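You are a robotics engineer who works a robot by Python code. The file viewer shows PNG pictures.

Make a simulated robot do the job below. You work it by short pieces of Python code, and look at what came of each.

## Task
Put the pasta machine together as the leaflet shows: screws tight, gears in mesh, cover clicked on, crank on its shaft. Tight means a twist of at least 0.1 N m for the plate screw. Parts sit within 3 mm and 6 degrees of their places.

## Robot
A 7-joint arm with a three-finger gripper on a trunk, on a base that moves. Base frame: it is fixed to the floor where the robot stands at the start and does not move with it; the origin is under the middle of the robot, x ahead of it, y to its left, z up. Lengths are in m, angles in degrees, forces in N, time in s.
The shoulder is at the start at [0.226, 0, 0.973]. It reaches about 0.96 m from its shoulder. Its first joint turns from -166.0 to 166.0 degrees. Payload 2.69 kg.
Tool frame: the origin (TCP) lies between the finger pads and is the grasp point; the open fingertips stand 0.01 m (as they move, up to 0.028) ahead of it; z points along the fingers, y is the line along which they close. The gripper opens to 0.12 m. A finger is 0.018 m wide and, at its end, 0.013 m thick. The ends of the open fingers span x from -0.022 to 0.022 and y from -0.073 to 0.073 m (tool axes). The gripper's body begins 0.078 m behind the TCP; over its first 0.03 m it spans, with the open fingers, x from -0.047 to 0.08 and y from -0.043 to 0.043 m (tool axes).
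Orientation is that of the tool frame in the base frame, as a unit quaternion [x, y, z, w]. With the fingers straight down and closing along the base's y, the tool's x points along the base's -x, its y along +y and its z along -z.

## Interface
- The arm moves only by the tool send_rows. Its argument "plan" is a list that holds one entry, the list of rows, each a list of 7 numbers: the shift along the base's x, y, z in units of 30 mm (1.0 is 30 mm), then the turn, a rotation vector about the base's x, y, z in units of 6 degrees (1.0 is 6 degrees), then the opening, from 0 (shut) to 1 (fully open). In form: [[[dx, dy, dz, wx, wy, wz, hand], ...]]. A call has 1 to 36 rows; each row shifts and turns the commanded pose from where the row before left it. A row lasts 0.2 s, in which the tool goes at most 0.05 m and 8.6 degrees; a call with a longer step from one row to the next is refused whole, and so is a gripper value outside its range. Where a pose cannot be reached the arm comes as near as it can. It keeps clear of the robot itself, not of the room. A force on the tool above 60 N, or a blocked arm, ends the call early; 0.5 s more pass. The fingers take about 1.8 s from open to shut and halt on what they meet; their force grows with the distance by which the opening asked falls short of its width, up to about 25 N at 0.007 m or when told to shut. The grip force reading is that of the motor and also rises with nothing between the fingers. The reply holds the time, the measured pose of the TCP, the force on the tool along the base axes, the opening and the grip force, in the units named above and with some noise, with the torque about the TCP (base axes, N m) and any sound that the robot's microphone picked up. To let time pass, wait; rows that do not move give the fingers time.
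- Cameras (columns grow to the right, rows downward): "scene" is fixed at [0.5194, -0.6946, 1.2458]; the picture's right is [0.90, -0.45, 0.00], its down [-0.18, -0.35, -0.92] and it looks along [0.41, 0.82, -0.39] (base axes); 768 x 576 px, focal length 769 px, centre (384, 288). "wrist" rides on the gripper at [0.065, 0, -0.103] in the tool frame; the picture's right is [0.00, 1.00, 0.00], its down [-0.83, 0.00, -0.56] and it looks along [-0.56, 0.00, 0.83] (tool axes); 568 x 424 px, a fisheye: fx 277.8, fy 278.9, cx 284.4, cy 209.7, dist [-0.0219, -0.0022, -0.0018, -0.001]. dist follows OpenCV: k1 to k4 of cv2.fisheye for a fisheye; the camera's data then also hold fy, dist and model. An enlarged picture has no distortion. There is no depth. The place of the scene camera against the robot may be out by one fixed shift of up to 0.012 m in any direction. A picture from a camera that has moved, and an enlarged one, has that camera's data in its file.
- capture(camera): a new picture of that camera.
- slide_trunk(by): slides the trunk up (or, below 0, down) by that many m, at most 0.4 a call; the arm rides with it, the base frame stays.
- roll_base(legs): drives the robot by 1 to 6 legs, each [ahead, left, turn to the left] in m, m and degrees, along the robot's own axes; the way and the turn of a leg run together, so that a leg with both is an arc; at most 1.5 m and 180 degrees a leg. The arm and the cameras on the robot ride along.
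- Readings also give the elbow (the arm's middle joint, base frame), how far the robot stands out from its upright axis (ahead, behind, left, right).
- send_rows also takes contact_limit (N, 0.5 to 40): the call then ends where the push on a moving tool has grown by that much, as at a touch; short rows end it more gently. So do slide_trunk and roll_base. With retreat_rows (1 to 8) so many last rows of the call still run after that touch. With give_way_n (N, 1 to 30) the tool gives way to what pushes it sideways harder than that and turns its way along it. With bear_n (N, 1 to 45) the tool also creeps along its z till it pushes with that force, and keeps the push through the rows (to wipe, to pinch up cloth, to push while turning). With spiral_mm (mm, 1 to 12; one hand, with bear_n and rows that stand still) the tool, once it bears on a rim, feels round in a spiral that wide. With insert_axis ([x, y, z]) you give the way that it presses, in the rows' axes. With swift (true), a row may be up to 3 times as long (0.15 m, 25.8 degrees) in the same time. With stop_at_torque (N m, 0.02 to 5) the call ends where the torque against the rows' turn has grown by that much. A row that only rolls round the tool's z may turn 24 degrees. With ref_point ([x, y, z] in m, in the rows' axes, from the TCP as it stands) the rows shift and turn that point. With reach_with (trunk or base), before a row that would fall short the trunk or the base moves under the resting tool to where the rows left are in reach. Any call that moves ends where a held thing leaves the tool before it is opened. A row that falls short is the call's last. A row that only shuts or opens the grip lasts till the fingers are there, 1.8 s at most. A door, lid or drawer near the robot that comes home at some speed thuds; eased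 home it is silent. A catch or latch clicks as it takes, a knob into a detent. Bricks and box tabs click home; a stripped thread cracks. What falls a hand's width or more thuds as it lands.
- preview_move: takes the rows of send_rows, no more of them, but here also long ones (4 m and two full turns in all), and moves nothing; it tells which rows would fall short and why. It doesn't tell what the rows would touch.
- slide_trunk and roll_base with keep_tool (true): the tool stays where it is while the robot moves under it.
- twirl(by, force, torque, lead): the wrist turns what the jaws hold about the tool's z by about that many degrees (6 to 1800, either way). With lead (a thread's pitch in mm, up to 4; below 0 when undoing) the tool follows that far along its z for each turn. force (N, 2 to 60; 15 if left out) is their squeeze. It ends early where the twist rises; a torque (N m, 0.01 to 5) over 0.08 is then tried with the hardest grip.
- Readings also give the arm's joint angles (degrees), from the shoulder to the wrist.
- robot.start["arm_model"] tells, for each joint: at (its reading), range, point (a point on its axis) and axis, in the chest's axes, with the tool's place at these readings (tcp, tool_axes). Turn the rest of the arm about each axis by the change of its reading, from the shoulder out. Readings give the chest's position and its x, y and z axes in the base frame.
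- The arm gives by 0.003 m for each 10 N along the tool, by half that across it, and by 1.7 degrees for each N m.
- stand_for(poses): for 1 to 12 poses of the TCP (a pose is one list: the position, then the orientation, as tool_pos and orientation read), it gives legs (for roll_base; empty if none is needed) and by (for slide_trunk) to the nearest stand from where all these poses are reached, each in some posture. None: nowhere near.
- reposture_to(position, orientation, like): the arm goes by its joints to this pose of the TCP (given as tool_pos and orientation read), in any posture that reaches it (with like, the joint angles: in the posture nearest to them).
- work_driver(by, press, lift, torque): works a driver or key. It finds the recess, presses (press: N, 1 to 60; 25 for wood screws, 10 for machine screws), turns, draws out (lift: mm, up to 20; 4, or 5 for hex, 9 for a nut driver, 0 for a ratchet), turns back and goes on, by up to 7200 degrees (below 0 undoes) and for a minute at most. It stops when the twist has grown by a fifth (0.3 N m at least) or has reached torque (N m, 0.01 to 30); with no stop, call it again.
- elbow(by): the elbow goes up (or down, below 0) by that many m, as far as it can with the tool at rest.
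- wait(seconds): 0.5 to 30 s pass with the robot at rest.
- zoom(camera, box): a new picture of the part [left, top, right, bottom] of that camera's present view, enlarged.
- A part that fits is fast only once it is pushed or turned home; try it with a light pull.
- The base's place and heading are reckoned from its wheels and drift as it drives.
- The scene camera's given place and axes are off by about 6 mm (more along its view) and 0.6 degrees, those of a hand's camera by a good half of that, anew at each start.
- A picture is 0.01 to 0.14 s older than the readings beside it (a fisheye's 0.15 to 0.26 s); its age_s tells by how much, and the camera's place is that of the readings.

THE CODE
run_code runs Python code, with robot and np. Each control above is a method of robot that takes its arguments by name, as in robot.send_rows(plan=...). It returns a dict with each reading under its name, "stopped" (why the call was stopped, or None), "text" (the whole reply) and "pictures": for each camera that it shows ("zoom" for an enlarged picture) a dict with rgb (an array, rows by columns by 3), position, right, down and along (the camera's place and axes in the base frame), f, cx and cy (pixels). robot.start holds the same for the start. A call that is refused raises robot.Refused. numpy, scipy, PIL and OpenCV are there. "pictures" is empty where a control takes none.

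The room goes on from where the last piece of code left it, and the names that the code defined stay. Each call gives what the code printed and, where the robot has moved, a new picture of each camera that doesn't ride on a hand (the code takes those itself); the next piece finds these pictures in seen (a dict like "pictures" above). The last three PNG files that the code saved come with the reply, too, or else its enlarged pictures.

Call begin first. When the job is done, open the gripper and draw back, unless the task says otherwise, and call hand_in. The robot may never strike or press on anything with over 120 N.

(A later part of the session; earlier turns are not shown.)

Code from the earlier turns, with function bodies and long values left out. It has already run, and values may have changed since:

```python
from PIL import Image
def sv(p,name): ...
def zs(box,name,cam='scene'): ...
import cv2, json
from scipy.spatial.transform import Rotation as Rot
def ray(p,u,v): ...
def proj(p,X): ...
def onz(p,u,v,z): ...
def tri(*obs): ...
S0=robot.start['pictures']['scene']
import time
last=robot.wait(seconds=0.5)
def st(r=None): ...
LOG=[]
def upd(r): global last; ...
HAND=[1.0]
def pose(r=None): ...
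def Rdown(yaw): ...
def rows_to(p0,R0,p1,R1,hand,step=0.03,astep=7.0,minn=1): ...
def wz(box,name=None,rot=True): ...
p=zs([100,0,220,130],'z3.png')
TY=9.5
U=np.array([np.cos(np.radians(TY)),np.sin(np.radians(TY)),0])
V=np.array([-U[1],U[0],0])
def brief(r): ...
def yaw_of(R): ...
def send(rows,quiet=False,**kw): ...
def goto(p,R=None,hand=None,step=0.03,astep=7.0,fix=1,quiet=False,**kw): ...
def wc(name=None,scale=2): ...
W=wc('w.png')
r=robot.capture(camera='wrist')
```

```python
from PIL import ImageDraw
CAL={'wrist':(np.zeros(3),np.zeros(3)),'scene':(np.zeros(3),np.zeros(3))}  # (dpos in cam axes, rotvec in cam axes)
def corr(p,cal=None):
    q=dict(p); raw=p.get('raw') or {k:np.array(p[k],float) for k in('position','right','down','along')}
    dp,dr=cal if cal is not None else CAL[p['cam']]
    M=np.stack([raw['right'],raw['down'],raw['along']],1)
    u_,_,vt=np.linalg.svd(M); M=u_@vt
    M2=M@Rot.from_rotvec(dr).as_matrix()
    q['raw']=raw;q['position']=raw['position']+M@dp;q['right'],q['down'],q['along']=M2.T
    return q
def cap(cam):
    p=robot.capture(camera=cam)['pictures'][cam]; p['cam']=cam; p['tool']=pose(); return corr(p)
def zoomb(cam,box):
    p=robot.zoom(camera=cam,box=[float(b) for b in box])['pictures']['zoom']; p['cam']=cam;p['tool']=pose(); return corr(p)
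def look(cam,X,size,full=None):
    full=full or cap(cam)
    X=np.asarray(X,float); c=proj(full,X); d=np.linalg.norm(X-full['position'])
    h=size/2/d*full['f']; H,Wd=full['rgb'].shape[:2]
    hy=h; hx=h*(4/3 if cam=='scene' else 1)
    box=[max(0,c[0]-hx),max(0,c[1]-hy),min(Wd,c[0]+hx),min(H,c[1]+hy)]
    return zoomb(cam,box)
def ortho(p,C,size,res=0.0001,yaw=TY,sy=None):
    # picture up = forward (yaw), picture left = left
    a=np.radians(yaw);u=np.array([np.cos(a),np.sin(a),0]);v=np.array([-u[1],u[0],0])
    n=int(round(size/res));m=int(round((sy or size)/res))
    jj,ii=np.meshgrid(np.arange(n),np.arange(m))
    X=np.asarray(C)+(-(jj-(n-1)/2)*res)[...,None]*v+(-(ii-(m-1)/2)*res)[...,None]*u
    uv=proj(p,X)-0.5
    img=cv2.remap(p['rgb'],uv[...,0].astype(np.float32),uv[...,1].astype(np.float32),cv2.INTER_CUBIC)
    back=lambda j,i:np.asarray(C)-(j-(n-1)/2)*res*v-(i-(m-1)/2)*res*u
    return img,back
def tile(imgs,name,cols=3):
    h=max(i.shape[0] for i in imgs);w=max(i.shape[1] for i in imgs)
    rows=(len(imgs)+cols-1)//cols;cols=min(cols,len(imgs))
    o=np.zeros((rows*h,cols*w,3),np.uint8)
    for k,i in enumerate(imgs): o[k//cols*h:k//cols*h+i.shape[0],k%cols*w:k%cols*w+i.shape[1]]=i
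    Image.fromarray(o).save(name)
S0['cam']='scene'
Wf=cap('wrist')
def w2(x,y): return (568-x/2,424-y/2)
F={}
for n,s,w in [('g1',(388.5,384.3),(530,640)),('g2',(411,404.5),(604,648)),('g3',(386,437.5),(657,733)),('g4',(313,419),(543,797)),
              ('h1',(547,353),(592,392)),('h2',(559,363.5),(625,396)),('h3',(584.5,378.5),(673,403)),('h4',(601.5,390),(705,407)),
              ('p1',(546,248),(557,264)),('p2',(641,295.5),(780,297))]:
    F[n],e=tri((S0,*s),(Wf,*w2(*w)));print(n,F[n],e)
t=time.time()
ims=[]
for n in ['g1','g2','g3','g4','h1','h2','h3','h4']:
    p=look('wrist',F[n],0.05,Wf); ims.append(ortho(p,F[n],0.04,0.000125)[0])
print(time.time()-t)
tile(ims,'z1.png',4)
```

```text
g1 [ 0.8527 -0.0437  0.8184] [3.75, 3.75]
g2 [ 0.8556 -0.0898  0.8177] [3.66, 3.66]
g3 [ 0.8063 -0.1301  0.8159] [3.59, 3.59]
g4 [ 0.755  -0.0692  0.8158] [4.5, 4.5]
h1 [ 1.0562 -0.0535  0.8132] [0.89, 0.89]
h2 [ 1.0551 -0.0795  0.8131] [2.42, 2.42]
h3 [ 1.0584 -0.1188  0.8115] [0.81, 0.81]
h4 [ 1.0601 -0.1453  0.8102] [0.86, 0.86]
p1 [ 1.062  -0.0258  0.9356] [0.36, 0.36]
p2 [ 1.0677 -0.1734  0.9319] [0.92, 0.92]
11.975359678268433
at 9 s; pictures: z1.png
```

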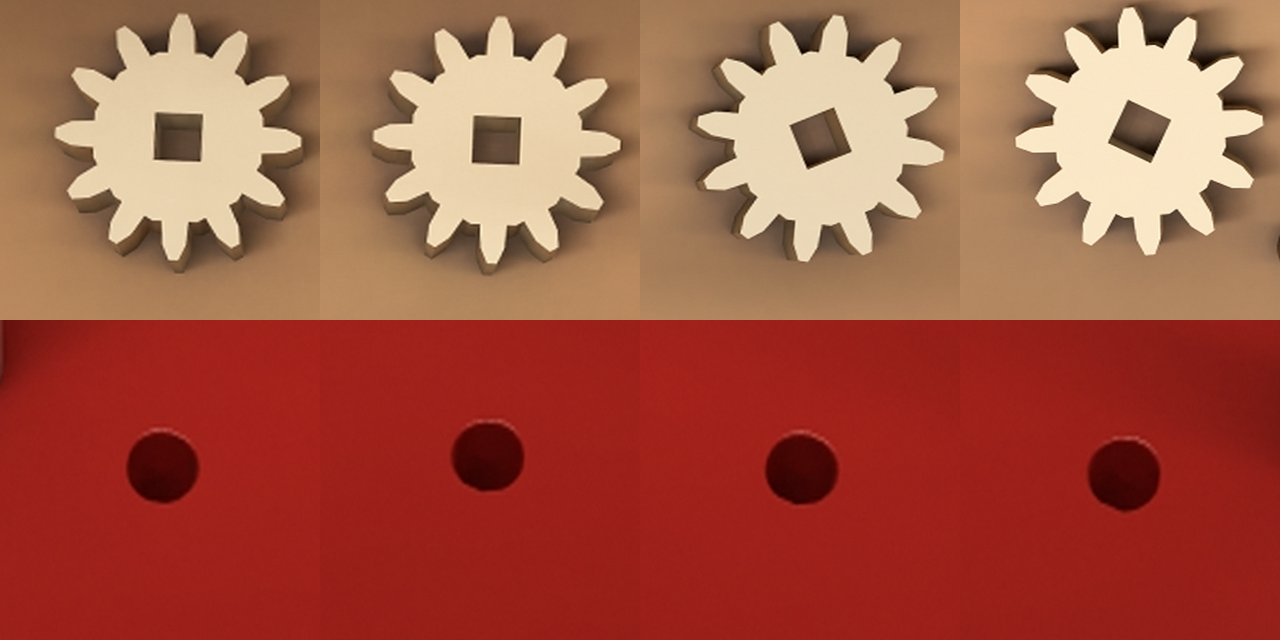

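```python
from scipy import ndimage as ndi
def det_gear(p,C,res=0.0001,size=0.046):
    img,back=ortho(p,C,size,res)
    b=cv2.GaussianBlur(img[...,2].astype(np.float32),(0,0),1.0)
    hi=np.percentile(b,92); th=hi*0.80
    lab,n=ndi.label(b>th)
    if n==0: return None
    k=np.argmax(np.bincount(lab.ravel())[1:])+1
    m=ndi.binary_fill_holes(lab==k); A=m.sum()*res*res*1e6
    if m[0].any() or m[-1].any() or m[:,0].any() or m[:,-1].any(): return None
    i,j=ndi.center_of_mass(m)
    return back(j,i),A,img,m
def det_hole(p,C,res=0.0001,size=0.022):
    img,back=ortho(p,C,size,res)
    b=cv2.GaussianBlur(img[...,0].astype(np.float32),(0,0),1.0)
    bg=np.median(b); lo=np.percentile(b,4)
    lab,n=ndi.label(b<bg-0.35*(bg-lo))
    if n==0: return None
    k=np.argmax(np.bincount(lab.ravel())[1:])+1
    m=ndi.binary_fill_holes(lab==k); A=m.sum()*res*res*1e6
    if m[0].any() or m[-1].any() or m[:,0].any() or m[:,-1].any(): return None
    i,j=ndi.center_of_mass(m)
    return back(j,i),A,img,m
OBS=[]
def visible(full,X):
    c=proj(full,X); return 25<c[0]<543 and 25<c[1]<325
def collect(tag,names=None,cam='wrist'):
    full=cap(cam);out=[];ims=[]
    for n in names or ['g1','g2','g3','g4','h1','h2','h3','h4']:
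        if cam=='wrist' and not visible(full,F[n]): continue
        p=look(cam,F[n],0.06 if n[0]=='g' else 0.045,full)
        d=(det_gear if n[0]=='g' else det_hole)(p,F[n])
        if d is None: continue
        ok=(430<d[1]<560) if n[0]=='g' else (52<d[1]<75)
        out.append((n,round(d[1]),ok))
        if ok:
            q={k:v for k,v in p.items() if k!='rgb'}; OBS.append((tag,n,q,proj(p,d[0])))
    print(tag,out)
collect(0)
goto([0.95,-0.08,1.05],TY); upd(robot.wait(seconds=0.5)); collect(1)
goto([0.93,-0.10,1.05],-40); upd(robot.wait(seconds=0.5)); collect(2)
goto([0.93,-0.12,1.05],-80.5); upd(robot.wait(seconds=0.5)); collect(3); print(last['joint angles'])
W=wc('w.png')
```

```text
0 [('g1', 504, np.True_), ('g2', 508, np.True_), ('g3', 514, np.True_), ('h1', 64, np.True_), ('h2', 63, np.True_), ('h3', 63, np.True_), ('h4', 64, np.True_)]
t 11.2 pos [ 0.95   -0.0818  1.0513] yaw 9.9 F [0.1, 1.1, 0.5] T [0.01, 0.02, 0.01] w 0.1198 ff 0.0 | 
1 [('g1', 501, np.True_), ('h1', 64, np.True_), ('h2', 62, np.True_), ('h3', 64, np.True_), ('h4', 65, np.True_)]
t 14.4 pos [ 0.9306 -0.0994  1.0498] yaw -40.2 F [0.0, -0.1, 0.0] T [-0.03, 0.0, 0.0] w 0.1198 ff 0.1 | 
2 [('g2', 510, np.True_), ('g3', 515, np.True_), ('h1', 64, np.True_), ('h2', 63, np.True_), ('h3', 64, np.True_), ('h4', 65, np.True_)]
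t 17.2 pos [ 0.9291 -0.1201  1.0506] yaw -80.7 F [0.0, -0.2, -0.5] T [-0.06, -0.01, 0.03] w 0.1198 ff 0.0 | 
3 [('g1', 506, np.True_), ('g2', 510, np.True_), ('g3', 515, np.True_), ('g4', 517, np.True_), ('h1', 64, np.True_), ('h2', 63, np.True_), ('h3', 64, np.True_), ('h4', 66, np.True_)]
[-17.4, 108.9, 67.2, 95.2, -112.4, -109.4, 4.6]
at 18 s; pictures: scene, w.png
```

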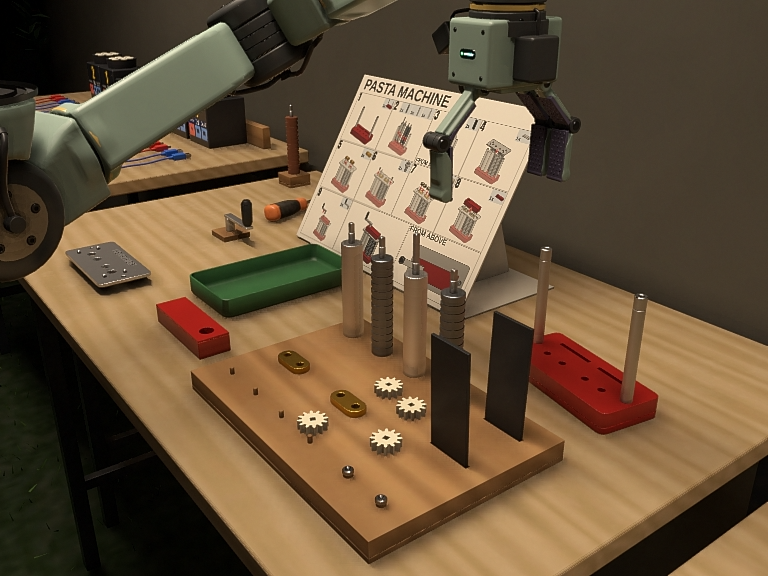

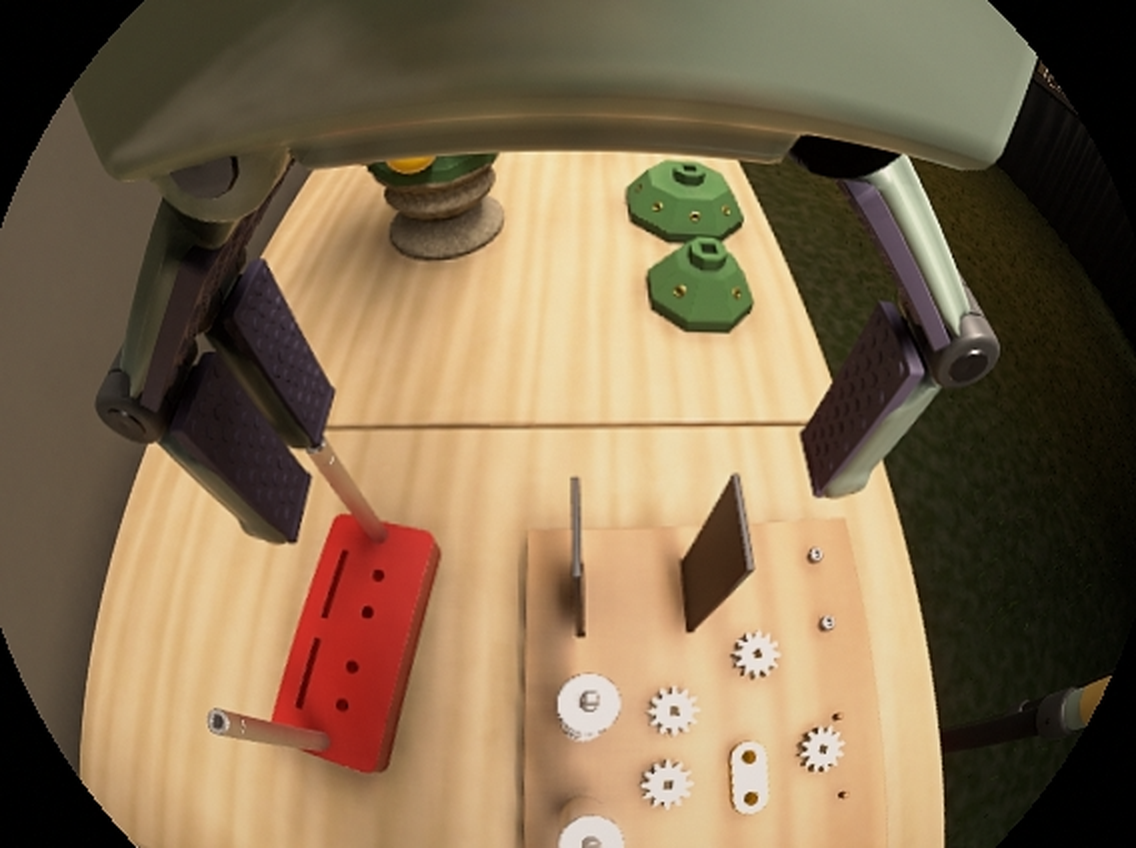

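```python
def settle(s=0.5):
    return upd(robot.wait(seconds=s))
goto([0.93,-0.10,1.05],-130,fix=0); brief(settle()); collect(4)
goto([0.90,-0.09,1.05],-170,fix=0); brief(settle()); collect(5); print(last['joint angles'])
goto([1.02,-0.09,1.02],-170,fix=0); brief(settle()); collect(6); print(last['joint angles'])
goto([1.05,-0.11,1.00],-88,fix=0); brief(settle()); collect(7); print(last['joint angles'])
W=wc('w.png')
goto([1.05,-0.10,1.00],2,fix=0); brief(settle()); collect(8); print(last['joint angles'])
W=wc('w2.png')
```

```text
t 19.8 pos [ 0.9293 -0.1006  1.0475] yaw -129.7 F [-0.1, 0.1, 0.1] T [-0.01, 0.05, 0.03] w 0.1198 ff 0.1 | 
t 20.3 pos [ 0.9292 -0.1006  1.0476] yaw -129.6 F [0.1, 1.0, 0.3] T [0.01, 0.01, 0.01] w 0.1198 ff 0.0 | mean force: [-0.12, 0.37, 0.32]
4 [('g1', 509, np.True_), ('g3', 516, np.True_), ('g4', 519, np.True_), ('h2', 60, np.True_), ('h3', 64, np.True_), ('h4', 65, np.True_)]
t 21.9 pos [ 0.9003 -0.0891  1.0511] yaw -170.2 F [-0.3, -1.1, -1.1] T [0.0, -0.02, 0.0] w 0.1198 ff 0.0 | 
t 22.4 pos [ 0.9003 -0.0892  1.0512] yaw -170.1 F [0.3, 0.5, 0.1] T [0.01, 0.02, 0.0] w 0.1198 ff 0.0 | mean force: [-0.09, -0.22, 0.08]
5 [('g1', 506, np.True_), ('g2', 496, np.True_), ('g3', 511, np.True_), ('g4', 514, np.True_)]
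[-24.1, 109.1, 64.4, 103.3, -115.3, -108.7, 91.9]
t 23.8 pos [ 1.0204 -0.0898  1.02  ] yaw -170.1 F [-0.5, 0.0, 0.9] T [0.0, -0.01, 0.0] w 0.1198 ff 0.1 | 
t 24.3 pos [ 1.0205 -0.0896  1.02  ] yaw -170.1 F [-0.2, 0.1, 0.0] T [-0.02, 0.03, 0.0] w 0.1198 ff 0.0 | mean force: [0.29, -0.27, 0.42]
6 [('g1', 508, np.True_), ('g2', 130, np.False_), ('g3', 513, np.True_), ('g4', 515, np.True_), ('h3', 65, np.True_), ('h4', 66, np.True_)]
[-15.8, 106.6, 73.5, 81.6, -104.9, -108.2, 109.1]
t 27.1 pos [ 1.0501 -0.1095  1.0002] yaw -87.7 F [-0.9, 1.1, 0.6] T [0.0, -0.01, -0.01] w 0.1198 ff 0.0 | 
t 27.6 pos [ 1.0501 -0.1095  1.0003] yaw -87.9 F [-0.2, 0.1, -0.2] T [0.0, -0.02, -0.01] w 0.1198 ff 0.1 | mean force: [-0.32, 0.17, -0.34]
7 [('g1', 509, np.True_), ('g3', 518, np.True_), ('g4', 522, np.True_), ('h3', 64, np.True_), ('h4', 65, np.True_)]
[-11.6, 110.1, 82.6, 74.3, -107.9, -102.1, 31.5]
t 30.6 pos [ 1.0507 -0.1007  1.0001] yaw 2.1 F [-0.7, -0.4, -0.5] T [0.01, 0.02, 0.02] w 0.1198 ff 0.1 | 
t 31.1 pos [ 1.0506 -0.1008  1.0002] yaw 1.9 F [-0.3, 0.0, 0.7] T [0.02, -0.01, -0.03] w 0.1198 ff 0.0 | mean force: [0.03, -0.15, 0.34]
8 [('h1', 63, np.True_), ('h2', 63, np.True_), ('h3', 64, np.True_), ('h4', 65, np.True_)]
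[-13.3, 113.9, 87.4, 75.4, -112.6, -98.3, -56.7]
at 31 s; pictures: scene, w.png, w2.png
```

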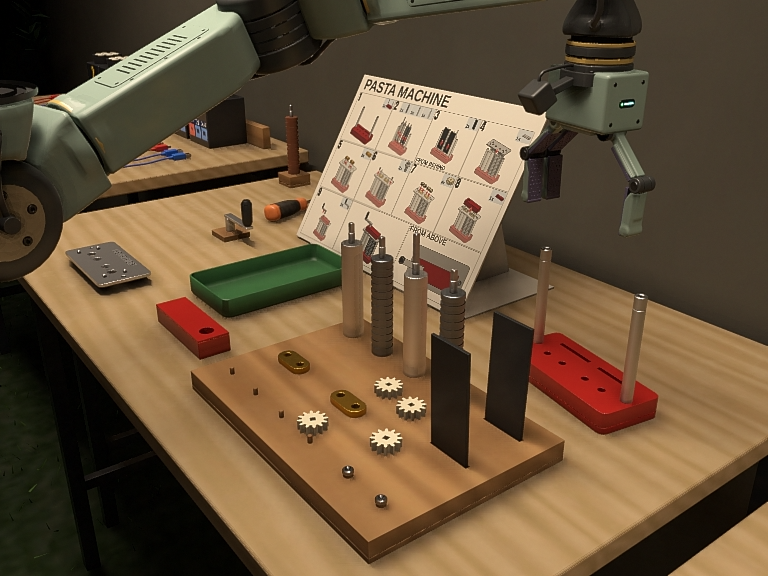

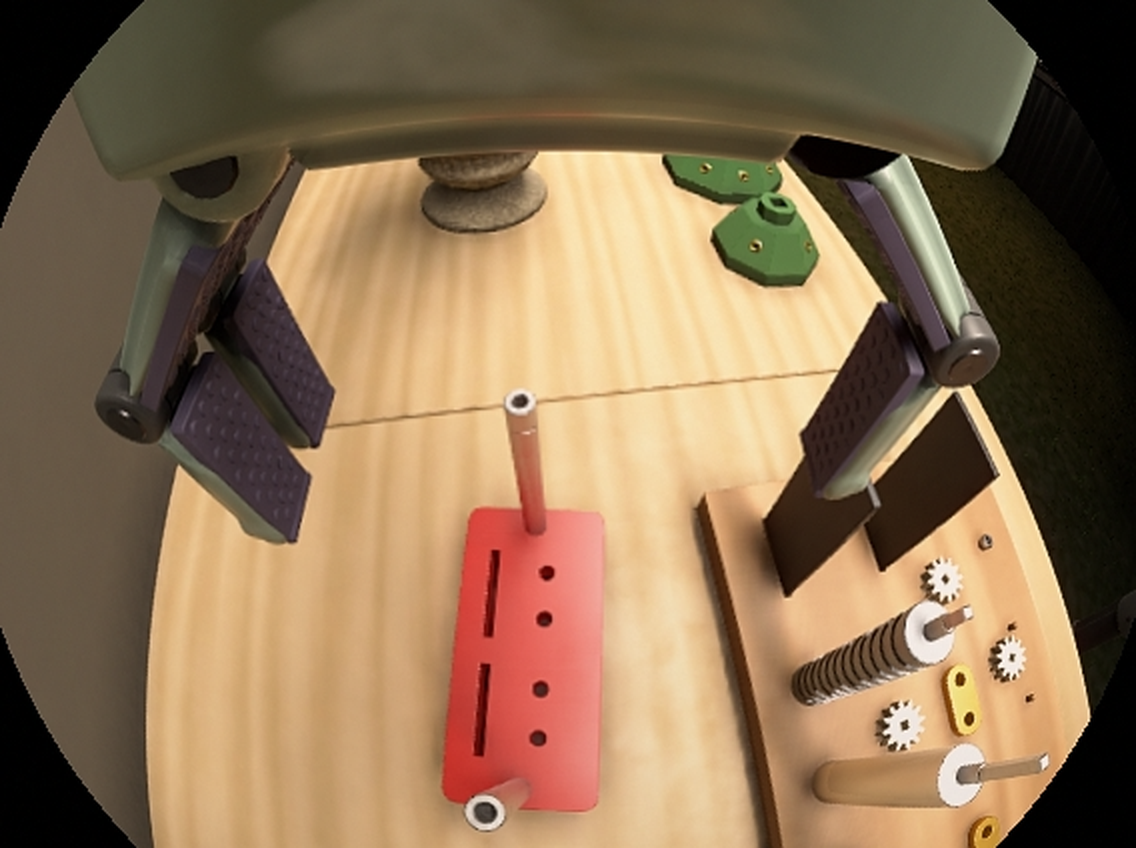

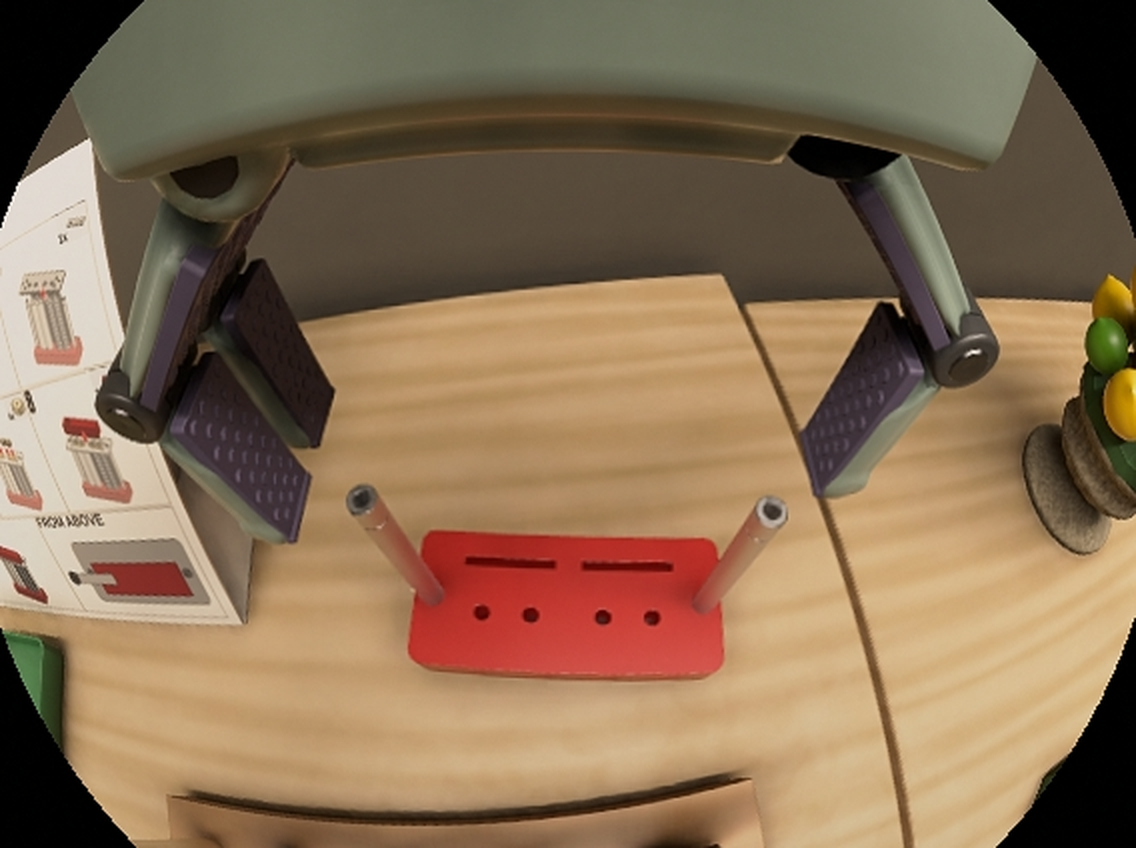

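```python
goto([1.0,-0.08,1.05],TY,fix=0); goto([0.80,-0.06,1.05],TY,fix=0); goto([0.80,-0.06,0.93],TY,fix=0); brief(settle()); collect(9); print(last['joint angles'])
W=wc('w.png')
from scipy.optimize import least_squares
def ba(obs,names,cam='wrist',prior=True):
    def un(x): return (x[:3],x[3:6]),{n:x[6+3*i:9+3*i] for i,n in enumerate(names)}
    def res(x):
        cal,P=un(x);o=[]
        for tag,n,q,uv in obs:
            c=corr(q,cal); o_,d=ray(c,*uv); e=(P[n]-o_); e=e-d*(e@d)
            o+= [e@c['right']*1000,e@c['down']*1000,e@c['along']*1000]
        return np.r_[o,x[:3]/0.004*0.2,x[3:6]/0.007*0.2]
    x0=np.r_[np.zeros(6),np.concatenate([F[n] for n in names])]
    s=least_squares(res,x0,x_scale=1e-3,loss='soft_l1',f_scale=0.4)
    return un(s.x),s.fun[:-6].reshape(-1,3)
names=['g1','g2','g3','g4','h1','h2','h3','h4']
(cal,P),e=ba(OBS,names)
print(cal[0]*1000,np.degrees(cal[1]))
for n in names: print(n,P[n])
for t in range(10):
    print(t,[(o[1],round(np.linalg.norm(ee),2)) for o,ee in zip(OBS,e) if o[0]==t])
```

```text
t 32.3 pos [ 0.9997 -0.0799  1.0487] yaw 9.3 F [-0.3, 0.6, -0.1] T [-0.02, -0.03, -0.03] w 0.1198 ff 0.1 | 
t 34.2 pos [ 0.7989 -0.0604  1.0517] yaw 9.4 F [-0.3, -0.1, -0.5] T [-0.01, -0.03, 0.0] w 0.1198 ff 0.1 | 
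t 35.6 pos [ 0.7996 -0.0599  0.9297] yaw 9.3 F [0.5, 0.2, -0.3] T [0.03, -0.01, 0.03] w 0.1198 ff 0.1 | 
t 36.1 pos [ 0.7998 -0.0598  0.9299] yaw 9.3 F [-0.1, 0.1, 0.2] T [0.0, 0.01, 0.0] w 0.1198 ff 0.0 | mean force: [0.0, 0.25, 0.53]
9 [('g1', 497, np.True_), ('g2', 503, np.True_), ('g3', 510, np.True_), ('g4', 510, np.True_), ('h1', 60, np.True_), ('h3', 59, np.True_), ('h4', 62, np.True_)]
[-37.6, 109.5, 72.1, 132.3, -116.1, -89.6, -97.5]
[-1.4653  1.6326  2.3062] [ 0.3548  0.1215 -0.0292]
g1 [ 0.8563 -0.0467  0.8144]
g2 [ 0.8589 -0.0932  0.8152]
g3 [ 0.8096 -0.1337  0.8146]
g4 [ 0.7591 -0.0725  0.8148]
h1 [ 1.0618 -0.0546  0.8052]
h2 [ 1.0613 -0.0811  0.807 ]
h3 [ 1.0622 -0.1206  0.8051]
h4 [ 1.0623 -0.1475  0.8052]
0 [('g1', np.float64(0.89)), ('g2', np.float64(1.01)), ('g3', np.float64(0.71)), ('h1', np.float64(1.12)), ('h2', np.float64(0.66)), ('h3', np.float64(1.17)), ('h4', np.float64(1.18))]
1 [('g1', np.float64(0.86)), ('h1', np.float64(1.15)), ('h2', np.float64(1.49)), ('h3', np.float64(1.09)), ('h4', np.float64(1.02))]
2 [('g2', np.float64(0.5)), ('g3', np.float64(0.95)), ('h1', np.float64(0.41)), ('h2', np.float64(0.69)), ('h3', np.float64(0.63)), ('h4', np.float64(0.73))]
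3 [('g1', np.float64(0.28)), ('g2', np.float64(0.3)), ('g3', np.float64(0.54)), ('g4', np.float64(0.56)), ('h1', np.float64(0.16)), ('h2', np.float64(0.42)), ('h3', np.float64(0.27)), ('h4', np.float64(0.31))]
4 [('g1', np.float64(0.93)), ('g3', np.float64(0.87)), ('g4', np.float64(0.94)), ('h2', np.float64(0.69)), ('h3', np.float64(0.85)), ('h4', np.float64(0.83))]
5 [('g1', np.float64(1.3)), ('g2', np.float64(1.12)), ('g3', np.float64(1.22)), ('g4', np.float64(1.43))]
6 [('g1', np.float64(0.15)), ('g3', np.float64(0.38)), ('g4', np.float64(0.56)), ('h3', np.float64(0.22)), ('h4', np.float64(0.28))]
7 [('g1', np.float64(0.31)), ('g3', np.float64(0.08)), ('g4', np.float64(0.08)), ('h3', np.float64(0.25)), ('h4', np.float64(0.25))]
8 [('h1', np.float64(1.3)), ('h2', np.float64(0.79)), ('h3', np.float64(1.24)), ('h4', np.float64(1.2))]
9 [('g1', np.float64(0.35)), ('g2', np.float64(0.3)), ('g3', np.float64(0.04)), ('g4', np.float64(0.32)), ('h1', np.float64(0.34)), ('h3', np.float64(0.17)), ('h4', np.float64(0.16))]
at 36 s; pictures: scene, w.png
```

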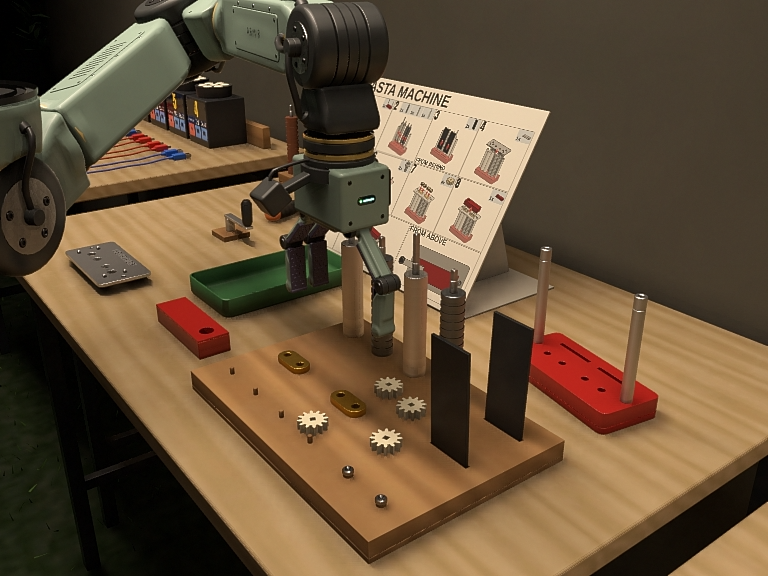

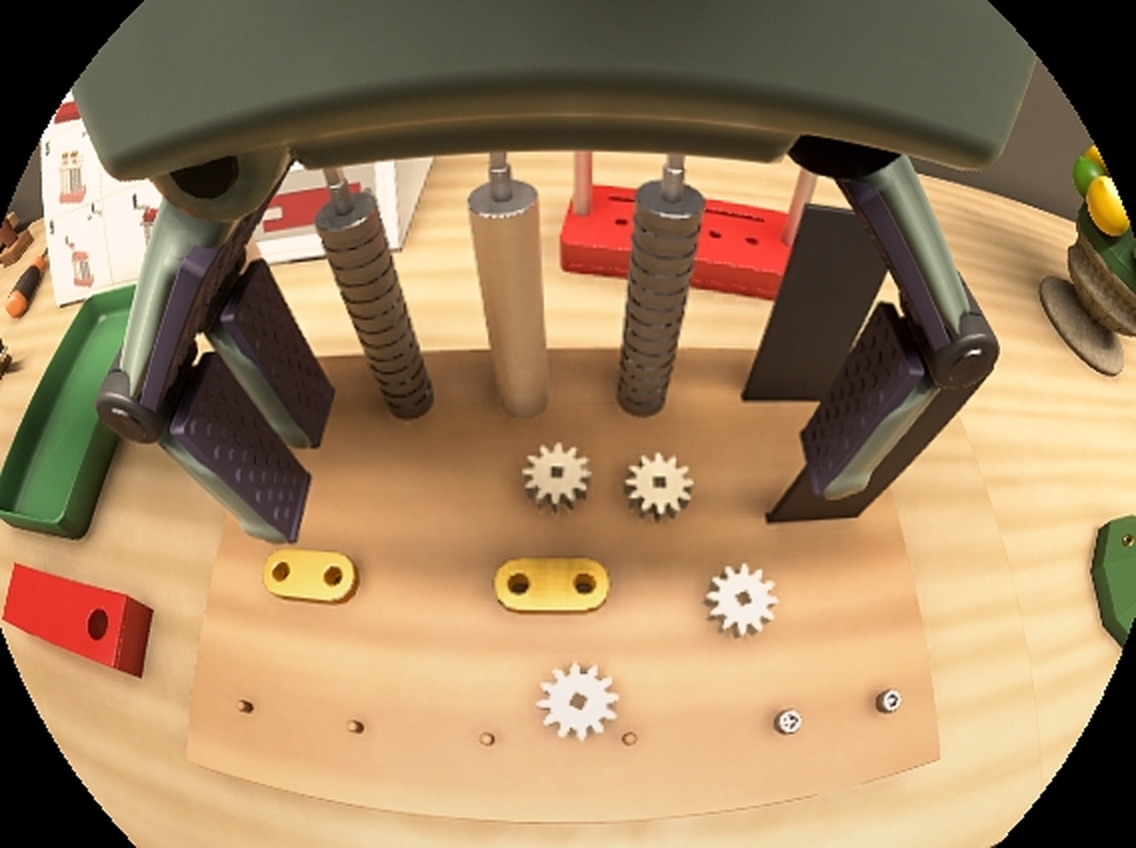

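```python
AM=robot.start['arm_model']
def fk(q,chest_p,chest_ax,jac=False):
    R=Rot.identity();t=np.zeros(3);ax=[];pt=[]
    for i in range(7):
        a=np.array(AM['axis'][i]);a/=np.linalg.norm(a);c=np.array(AM['point'][i])
        ax.append(R.apply(a));pt.append(R.apply(c)+t)
        Ri=Rot.from_rotvec(a*np.radians(q[i]-AM['at'][i]))
        t=R.apply(c-Ri.apply(c))+t;R=R*Ri
    C=Rot.from_matrix(np.array(chest_ax).T)
    p=C.apply(R.apply(AM['tcp'])+t)+chest_p; Rt=C*R*Rot.from_matrix(np.array(AM['tool_axes']).T)
    if jac: return p,Rt,C.apply(np.array(ax)),C.apply(np.array(pt))+chest_p
    return p,Rt
waits=[l for l in LOG if 'mean force' in l['text']]
print(len(waits))
for l in waits:
    p,R=fk(l['joint angles'],np.array(l['chest position']),l['chest axes']);p0,R0=pose(l)
    print(l['time_s'],(p0-p)*1000,np.degrees((R0*R.inv()).as_rotvec()),l['chest position'],l['robot x, y, heading'])
for t in range(10):
    oo=[o for o in OBS if o[0]==t]
    ps=np.array([o[2]['raw']['position'] for o in oo]); al=np.array([o[2]['raw']['along'] for o in oo])
    p0,R0=oo[0][2]['tool']
    print(t,np.ptp(ps,axis=0)*1000,np.ptp(al,axis=0),R0.inv().apply(ps[0]-p0)*1000,R0.inv().apply(al[0]),R0.inv().apply(oo[0][2]['raw']['right']))
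    print('    res',np.mean([ee[0]*o[2]['right']+ee[1]*o[2]['down']+ee[2]*o[2]['along'] for o,ee in zip(OBS,e) if o[0]==t],0))
```

```text
9
11.7 [ 0.2727 -1.6462  1.896 ] [-0.0543  0.0598 -0.009 ] [0.4044, 0.0588, 1.0207] [0.2841, 0.0343, 9.3]
14.9 [-0.2021  0.6704  0.4339] [-0.0711  0.0595  0.0444] [0.4044, 0.0588, 1.0211] [0.2841, 0.0343, 9.3]
17.7 [ 0.4149  0.1845 -0.3116] [0.0832 0.0094 0.0187] [0.4036, 0.058, 1.0232] [0.2841, 0.0343, 9.3]
20.3 [ 0.0218 -0.0967 -1.6216] [-0.0549  0.2044  0.0498] [0.4036, 0.058, 1.0235] [0.2841, 0.0343, 9.3]
22.4 [ 0.76   -0.1053  0.1518] [0.0249 0.0428 0.0129] [0.4036, 0.058, 1.0237] [0.2841, 0.0343, 9.3]
24.3 [ 1.207   0.7431 -0.9095] [-0.0379 -0.0078  0.0856] [0.4036, 0.058, 1.0233] [0.2841, 0.0343, 9.3]
27.6 [-0.4474  0.2544 -0.8373] [-0.0937  0.0276  0.035 ] [0.4044, 0.0583, 1.0226] [0.2841, 0.0343, 9.3]
31.1 [0.312  0.3257 0.6651] [-0.0287 -0.0093  0.0188] [0.4043, 0.0577, 1.0229] [0.2841, 0.0343, 9.3]
36.1 [-0.2885  0.1354 -0.4141] [ 0.0381  0.0246 -0.0594] [0.4046, 0.0585, 1.0234] [0.2841, 0.0343, 9.3]
0 [0. 0. 0.] [0. 0. 0.] [  64.0853   -0.3717 -103.1028] [-0.554   0.0038  0.8325] [0.0078 1.     0.0006]
    res [-0.4208 -0.8189 -0.1664]
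1 [0. 0. 0.] [0. 0. 0.] [  65.8799   -0.1269 -100.4575] [-0.5559  0.0023  0.8313] [ 0.0038  0.9999 -0.0003]
    res [0.8086 0.6548 0.3638]
2 [0. 0. 0.] [0. 0. 0.] [  64.2882   -1.0793 -103.3424] [-0.5576  0.003   0.8301] [ 0.0054  1.     -0.0001]
    res [-0.1711  0.5577 -0.1854]
3 [0. 0. 0.] [0. 0. 0.] [  64.4729   -0.8227 -102.9653] [-0.5557  0.004   0.8313] [ 0.0038  1.     -0.0023]
    res [ 0.1791  0.0611 -0.0731]
4 [0. 0. 0.] [0. 0. 0.] [  66.3816   -0.6471 -104.1355] [-0.5547  0.0027  0.8321] [ 0.0048  1.     -0.0001]
    res [ 0.3091 -0.7364 -0.005 ]
5 [0. 0. 0.] [0. 0. 0.] [  65.0124    0.3792 -101.9847] [-0.555   0.0028  0.8318] [0.0052 1.     0.    ]
    res [-0.1258  1.2547  0.0327]
6 [0. 0. 0.] [0. 0. 0.] [  64.7321    0.1154 -103.5292] [-0.5555  0.0009  0.8315] [0.004  1.     0.0015]
    res [-0.1862  0.0834  0.1344]
7 [0. 0. 0.] [0. 0. 0.] [  64.0275    0.57   -102.4802] [-0.5547  0.002   0.832 ] [ 0.0029  1.     -0.0005]
    res [-0.1525 -0.0482  0.0366]
8 [0. 0. 0.] [0. 0. 0.] [  65.3064    1.0245 -102.1004] [-0.5554  0.0005  0.8315] [0.0029 1.     0.0015]
    res [ 0.1259 -1.1108  0.0223]
9 [0. 0. 0.] [0. 0. 0.] [  64.6311   -0.9554 -102.3544] [-0.5552  0.0012  0.8316] [0.0054 1.     0.002 ]
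    res [-0.0019  0.1116  0.0436]
at 36 s; pictures: none, as the robot has not moved
```

```python
Mn=np.array([[0,1,0],[-0.8315,0,-0.5555],[-0.5555,0,0.8315]]).T; u_,_,vt=np.linalg.svd(Mn);Mn=u_@vt
Cn=np.array([0.065,0,-0.103])
def raw_from(p,R):
    M=R.as_matrix()@Mn
    return {'position':p+R.apply(Cn),'right':M[:,0],'down':M[:,1],'along':M[:,2]}
for l in LOG: print(l['time_s'],l['tool_pos'],l['orientation'],l['chest position'],l['trunk travel left (down, up)'])
tl={0:[l for l in LOG if l['time_s']==9.5][-1]}
for t,l in enumerate(waits): tl[t+1]=l
def variant(fn):
    ob=[]
    for t,n,q,uv in OBS:
        if (t,n) in[(4,'h2'),(5,'g2'),(1,'h2')]: continue
        q=dict(q); 
        if fn: q['raw']=raw_from(*fn(tl[t],t))
        ob.append((t,n,q,uv))
    (cal,P),e=ba(ob,names); print('rms',np.sqrt((e**2).sum(1).mean()),cal[0]*1000,np.degrees(cal[1]),P['g1'],P['h1'],P['h4'])
    return cal,P
cm=np.mean([l['chest position'] for l in waits],0);ca=np.mean([l['chest axes'] for l in waits],0)
variant(None);variant(lambda l,t:pose(l));variant(lambda l,t:fk(l['joint angles'],cm,ca));
```

```text
1.4 [0.4693, 0.1637, 1.0695] [0.0, 1.0, 0.0, 0.0] [0.1261, -0.0005, 0.9726] [-0.55, 0.063]
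4.2 [0.7158, 0.2776, 1.0694] [-0.083, 0.997, 0.0, 0.0] [0.4042, 0.059, 0.974] [-0.55, 0.064]
5.5 [0.7149, 0.2773, 1.1201] [-0.083, 0.997, 0.0, 0.0] [0.4043, 0.0583, 1.0219] [-0.6, 0.014]
7.9 [0.8203, -0.0006, 1.0782] [-0.082, 0.997, 0.002, -0.001] [0.4035, 0.0584, 1.0226] [-0.6, 0.014]
8.9 [0.8501, -0.0694, 1.0607] [-0.082, 0.997, 0.001, -0.001] [0.4042, 0.0589, 1.0208] [-0.6, 0.014]
9.5 [0.8503, -0.0688, 1.0598] [-0.082, 0.997, -0.001, 0.004] [0.4044, 0.0588, 1.0207] [-0.6, 0.014]
10.7 [0.9511, -0.0801, 1.0502] [-0.085, 0.996, -0.001, -0.002] [0.4044, 0.0588, 1.0207] [-0.6, 0.014]
11.2 [0.95, -0.0818, 1.0513] [-0.086, 0.996, -0.001, -0.001] [0.4044, 0.0588, 1.0207] [-0.6, 0.014]
11.7 [0.95, -0.0817, 1.0514] [-0.086, 0.996, -0.001, -0.001] [0.4044, 0.0588, 1.0207] [-0.6, 0.014]
13.8 [0.9288, -0.0995, 1.0485] [0.345, 0.939, -0.001, 0.0] [0.4045, 0.0588, 1.021] [-0.6, 0.014]
14.4 [0.9306, -0.0994, 1.0498] [0.344, 0.939, -0.001, 0.0] [0.4044, 0.0588, 1.0211] [-0.6, 0.014]
14.9 [0.9306, -0.0994, 1.0498] [0.344, 0.939, -0.001, 0.0] [0.4044, 0.0588, 1.0211] [-0.6, 0.014]
16.7 [0.9308, -0.1206, 1.0503] [0.644, 0.765, 0.003, 0.0] [0.4036, 0.058, 1.0232] [-0.6, 0.014]
17.2 [0.9291, -0.1201, 1.0506] [0.647, 0.762, -0.002, 0.001] [0.4036, 0.0581, 1.0232] [-0.6, 0.014]
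17.7 [0.9291, -0.1201, 1.0505] [0.647, 0.762, -0.002, 0.0] [0.4036, 0.058, 1.0232] [-0.6, 0.014]
19.8 [0.9293, -0.1006, 1.0475] [0.905, 0.425, -0.002, 0.004] [0.4037, 0.058, 1.0235] [-0.6, 0.014]
20.3 [0.9292, -0.1006, 1.0476] [0.905, 0.426, -0.003, 0.003] [0.4036, 0.058, 1.0235] [-0.6, 0.014]
21.9 [0.9003, -0.0891, 1.0511] [0.996, 0.085, 0.004, 0.001] [0.4036, 0.058, 1.0237] [-0.6, 0.014]
22.4 [0.9003, -0.0892, 1.0512] [0.996, 0.086, 0.004, 0.0] [0.4036, 0.058, 1.0237] [-0.6, 0.014]
23.8 [1.0204, -0.0898, 1.02] [0.996, 0.086, -0.004, -0.002] [0.4036, 0.058, 1.0233] [-0.6, 0.014]
24.3 [1.0205, -0.0896, 1.02] [0.996, 0.086, -0.001, 0.0] [0.4036, 0.058, 1.0233] [-0.6, 0.014]
27.1 [1.0501, -0.1095, 1.0002] [0.693, 0.721, -0.001, 0.0] [0.4044, 0.0584, 1.0226] [-0.6, 0.014]
27.6 [1.0501, -0.1095, 1.0003] [0.694, 0.72, -0.002, 0.0] [0.4044, 0.0583, 1.0226] [-0.6, 0.014]
30.6 [1.0507, -0.1007, 1.0001] [-0.018, 1.0, 0.001, 0.0] [0.4043, 0.0577, 1.0229] [-0.6, 0.014]
31.1 [1.0506, -0.1008, 1.0002] [-0.017, 1.0, 0.001, 0.0] [0.4043, 0.0577, 1.0229] [-0.6, 0.014]
32.3 [0.9997, -0.0799, 1.0487] [-0.081, 0.997, 0.0, -0.004] [0.4038, 0.0582, 1.0227] [-0.6, 0.014]
34.2 [0.7989, -0.0604, 1.0517] [-0.082, 0.997, -0.001, 0.004] [0.4037, 0.0583, 1.0226] [-0.6, 0.014]
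35.6 [0.7996, -0.0599, 0.9297] [-0.081, 0.997, 0.002, 0.001] [0.4045, 0.0585, 1.0235] [-0.6, 0.014]
36.1 [0.7998, -0.0598, 0.9299] [-0.081, 0.997, 0.002, 0.001] [0.4046, 0.0585, 1.0234] [-0.6, 0.014]
rms 0.747459081483917 [-1.43    1.8744  1.5891] [ 0.3294  0.1235 -0.0477] [ 0.8563 -0.0467  0.815 ] [ 1.0617 -0.0545  0.8061] [ 1.0623 -0.1474  0.806 ]
rms 0.7122641107695461 [-3.82    4.832  -2.1339] [ 0.3799  0.5505 -0.0465] [ 0.8563 -0.0467  0.8205] [ 1.0625 -0.0541  0.81  ] [ 1.0624 -0.1474  0.8101]
rms 0.5619297974121614 [-4.8605  5.231  -3.5059] [ 0.259   0.7691 -0.1373] [ 0.8562 -0.0471  0.8221] [ 1.0618 -0.0542  0.8131] [ 1.0619 -0.147   0.8141]
at 36 s; pictures: none, as the robot has not moved
```

```python
CMD=list(pose()); DIFF=[]
def cmd_apply(rows):
    p,R=CMD
    for r_ in rows:
        p=p+np.array(r_[:3])*0.03; R=Rot.from_rotvec(np.radians(np.array(r_[3:6])*6))*R
    CMD[0]=p;CMD[1]=R
def resync():
    p,R=pose(); p2,R2=fk(last['joint angles'],np.array(last['chest position']),last['chest axes'])
    CMD[0]=p;CMD[1]=R;DIFF.clear()
def send(rows,quiet=False,**kw):
    r=upd(robot.send_rows(plan=[rows],**kw)); HAND[0]=rows[-1][6]
    bad=r['stopped'] or 'short' in r['text']
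    if bad or 'bear_n' in kw or 'give_way_n' in kw: resync()
    else:
        cmd_apply(rows); p,R=pose(); DIFF.append(np.r_[p-CMD[0],(R*CMD[1].inv()).as_rotvec()])
    if not quiet or bad: brief(r)
    return r
def goto(p,R=None,hand=None,step=0.03,astep=7.0,quiet=False,**kw):
    hand=HAND[0] if hand is None else hand
    p0,R0=CMD; R=R0 if R is None else (Rdown(R) if np.isscalar(R) else R)
    rows=rows_to(p0,R0,p,R,hand,step,astep)
    for i in range(0,len(rows),36):
        r=send(rows[i:i+36],quiet=True,**kw)
        if r['stopped'] or 'short' in r['text']: return r
    if not quiet: brief(r)
    return r
def tilt(yaw,ax,deg): return Rot.from_rotvec(np.array(ax)*np.radians(deg))*Rdown(yaw)
OLD=OBS; OBS=[]; TL={}
seq=[([0.80,-0.06,0.93],Rdown(TY)),([0.79,-0.07,0.95],tilt(TY,V,20)),([0.79,-0.07,0.96],tilt(TY,V,-15)),([0.79,-0.07,0.98],Rdown(-40)),([0.79,-0.09,0.99],Rdown(-80)),([0.79,-0.09,0.99],tilt(-80,U,18)),([0.80,-0.08,1.02],Rdown(-130)),([0.83,-0.08,1.03],Rdown(-170)),
     ([1.0,-0.10,1.03],Rdown(-170)),([1.06,-0.12,1.0],Rdown(-130)),([1.06,-0.12,0.99],Rdown(-88)),([1.06,-0.12,1.0],Rdown(-40)),([1.06,-0.11,0.99],Rdown(2)),([1.05,-0.11,1.0],tilt(2,V,-20))]
for k,(p,R) in enumerate(seq):
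    r=goto(p,R,quiet=True); settle(); TL[k]=(last,CMD[0].copy(),CMD[1]); collect(k)
    print('   ',DIFF[-1][:3]*1000 if DIFF else None,np.degrees(DIFF[-1][3:]) if DIFF else None,last['joint angles'])
```

```text
0 [('g1', 504, np.True_), ('g2', 509, np.True_), ('g3', 517, np.True_), ('g4', 517, np.True_), ('h3', 61, np.True_), ('h4', 63, np.True_)]
    [ 0.9 -0.6  1.1] [-0.3617  0.2     0.37  ] [-37.7, 109.2, 72.1, 132.1, -116.2, -89.4, -97.7]
1 [('g1', 506, np.True_), ('g2', 512, np.True_), ('g3', 520, np.True_), ('g4', 517, np.True_)]
    [ 0.9 -0.7 -0.5] [-0.2451  0.2087  0.4406] [-34.1, 103.8, 73.8, 120.8, -130.5, -95.6, -92.2]
2 [('g1', 503, np.True_), ('g2', 507, np.True_), ('g3', 517, np.True_), ('g4', 514, np.True_), ('h3', 61, np.True_), ('h4', 63, np.True_)]
    [ 0.9  0.5 -1. ] [-0.2635 -0.0136  0.415 ] [-33.9, 110.8, 63.9, 138.4, -109.0, -95.2, -109.2]
3 [('g1', 501, np.True_), ('g2', 508, np.True_), ('g3', 515, np.True_), ('g4', 515, np.True_), ('h1', 60, np.True_), ('h2', 61, np.True_), ('h4', 63, np.True_)]
    [ 1.  -1.6 -0.1] [0.196  0.5385 0.4842] [-32.5, 105.4, 62.9, 128.4, -119.6, -100.5, -53.3]
4 [('g1', 499, np.True_), ('g2', 505, np.True_), ('g3', 512, np.True_), ('g4', 514, np.True_), ('h1', 62, np.True_), ('h2', 60, np.True_)]
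    [ 0.7  0.5 -0.2] [0.3964 0.116  0.3009] [-28.3, 106.4, 62.9, 125.9, -119.8, -101.4, -15.4]
5 [('g1', 503, np.True_), ('g2', 508, np.True_), ('g3', 516, np.True_), ('g4', 516, np.True_), ('h1', 62, np.True_)]
    [1.3 0.5 0.7] [ 0.3824 -0.0751  0.5006] [-18.4, 114.5, 72.5, 118.4, -124.5, -110.2, -16.4]
6 [('g1', 499, np.True_), ('g2', 504, np.True_), ('g3', 510, np.True_), ('g4', 512, np.True_), ('h4', 63, np.True_)]
    [0.1 0.1 0.4] [ 0.1452 -0.3115  0.1584] [-29.0, 106.8, 59.3, 122.7, -121.4, -105.1, 36.8]
7 [('g1', 506, np.True_), ('g2', 509, np.True_), ('g3', 513, np.True_), ('g4', 516, np.True_)]
    [0.7 1.  1.9] [-0.1984 -0.3625  0.0983] [-29.5, 109.0, 60.9, 117.1, -120.6, -105.0, 82.5]
8 [('g1', 503, np.True_), ('g3', 514, np.True_), ('g4', 516, np.True_), ('h1', 64, np.True_), ('h2', 65, np.True_), ('h3', 65, np.True_), ('h4', 65, np.True_)]
    [1.1 0.2 0.4] [-0.1042 -0.1241  0.3266] [-16.3, 108.6, 73.1, 84.6, -107.4, -107.4, 105.6]
9 [('g1', 511, np.True_), ('g3', 432, np.True_), ('h3', 66, np.True_), ('h4', 67, np.True_)]
    [-1.3 -0.2  0.2] [ 0.1937 -0.4155  0.3107] [-8.8, 108.7, 81.7, 71.1, -105.1, -103.4, 73.9]
10 [('g1', 510, np.True_), ('g3', 522, np.True_), ('g4', 523, np.True_), ('h3', 64, np.True_), ('h4', 66, np.True_)]
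    [0.  0.6 1.3] [ 0.5685 -0.0711  0.2688] [-9.1, 110.0, 84.8, 71.7, -107.2, -101.1, 32.3]
11 [('h1', 64, np.True_), ('h3', 65, np.True_), ('h4', 66, np.True_)]
    [-0.9 -0.   0.5] [0.4408 0.2055 0.2297] [-8.9, 113.5, 88.5, 70.6, -111.7, -99.4, -14.3]
12 [('h1', 63, np.True_), ('h2', 63, np.True_), ('h3', 64, np.True_), ('h4', 65, np.True_)]
    [ 0.7 -0.2  1. ] [0.1105 0.2311 0.4061] [-10.9, 113.2, 89.1, 72.6, -112.1, -97.7, -56.2]
13 [('h1', 64, np.True_), ('h2', 63, np.True_), ('h3', 63, np.True_), ('h4', 65, np.True_)]
    [ 0.9 -0.2  0.7] [-0.3213  0.1955  0.0437] [-17.7, 110.7, 79.7, 93.0, -92.2, -94.2, -69.4]
at 65 s; pictures: scene, 277_zoom.png, 278_zoom.png, 279_zoom.png
```

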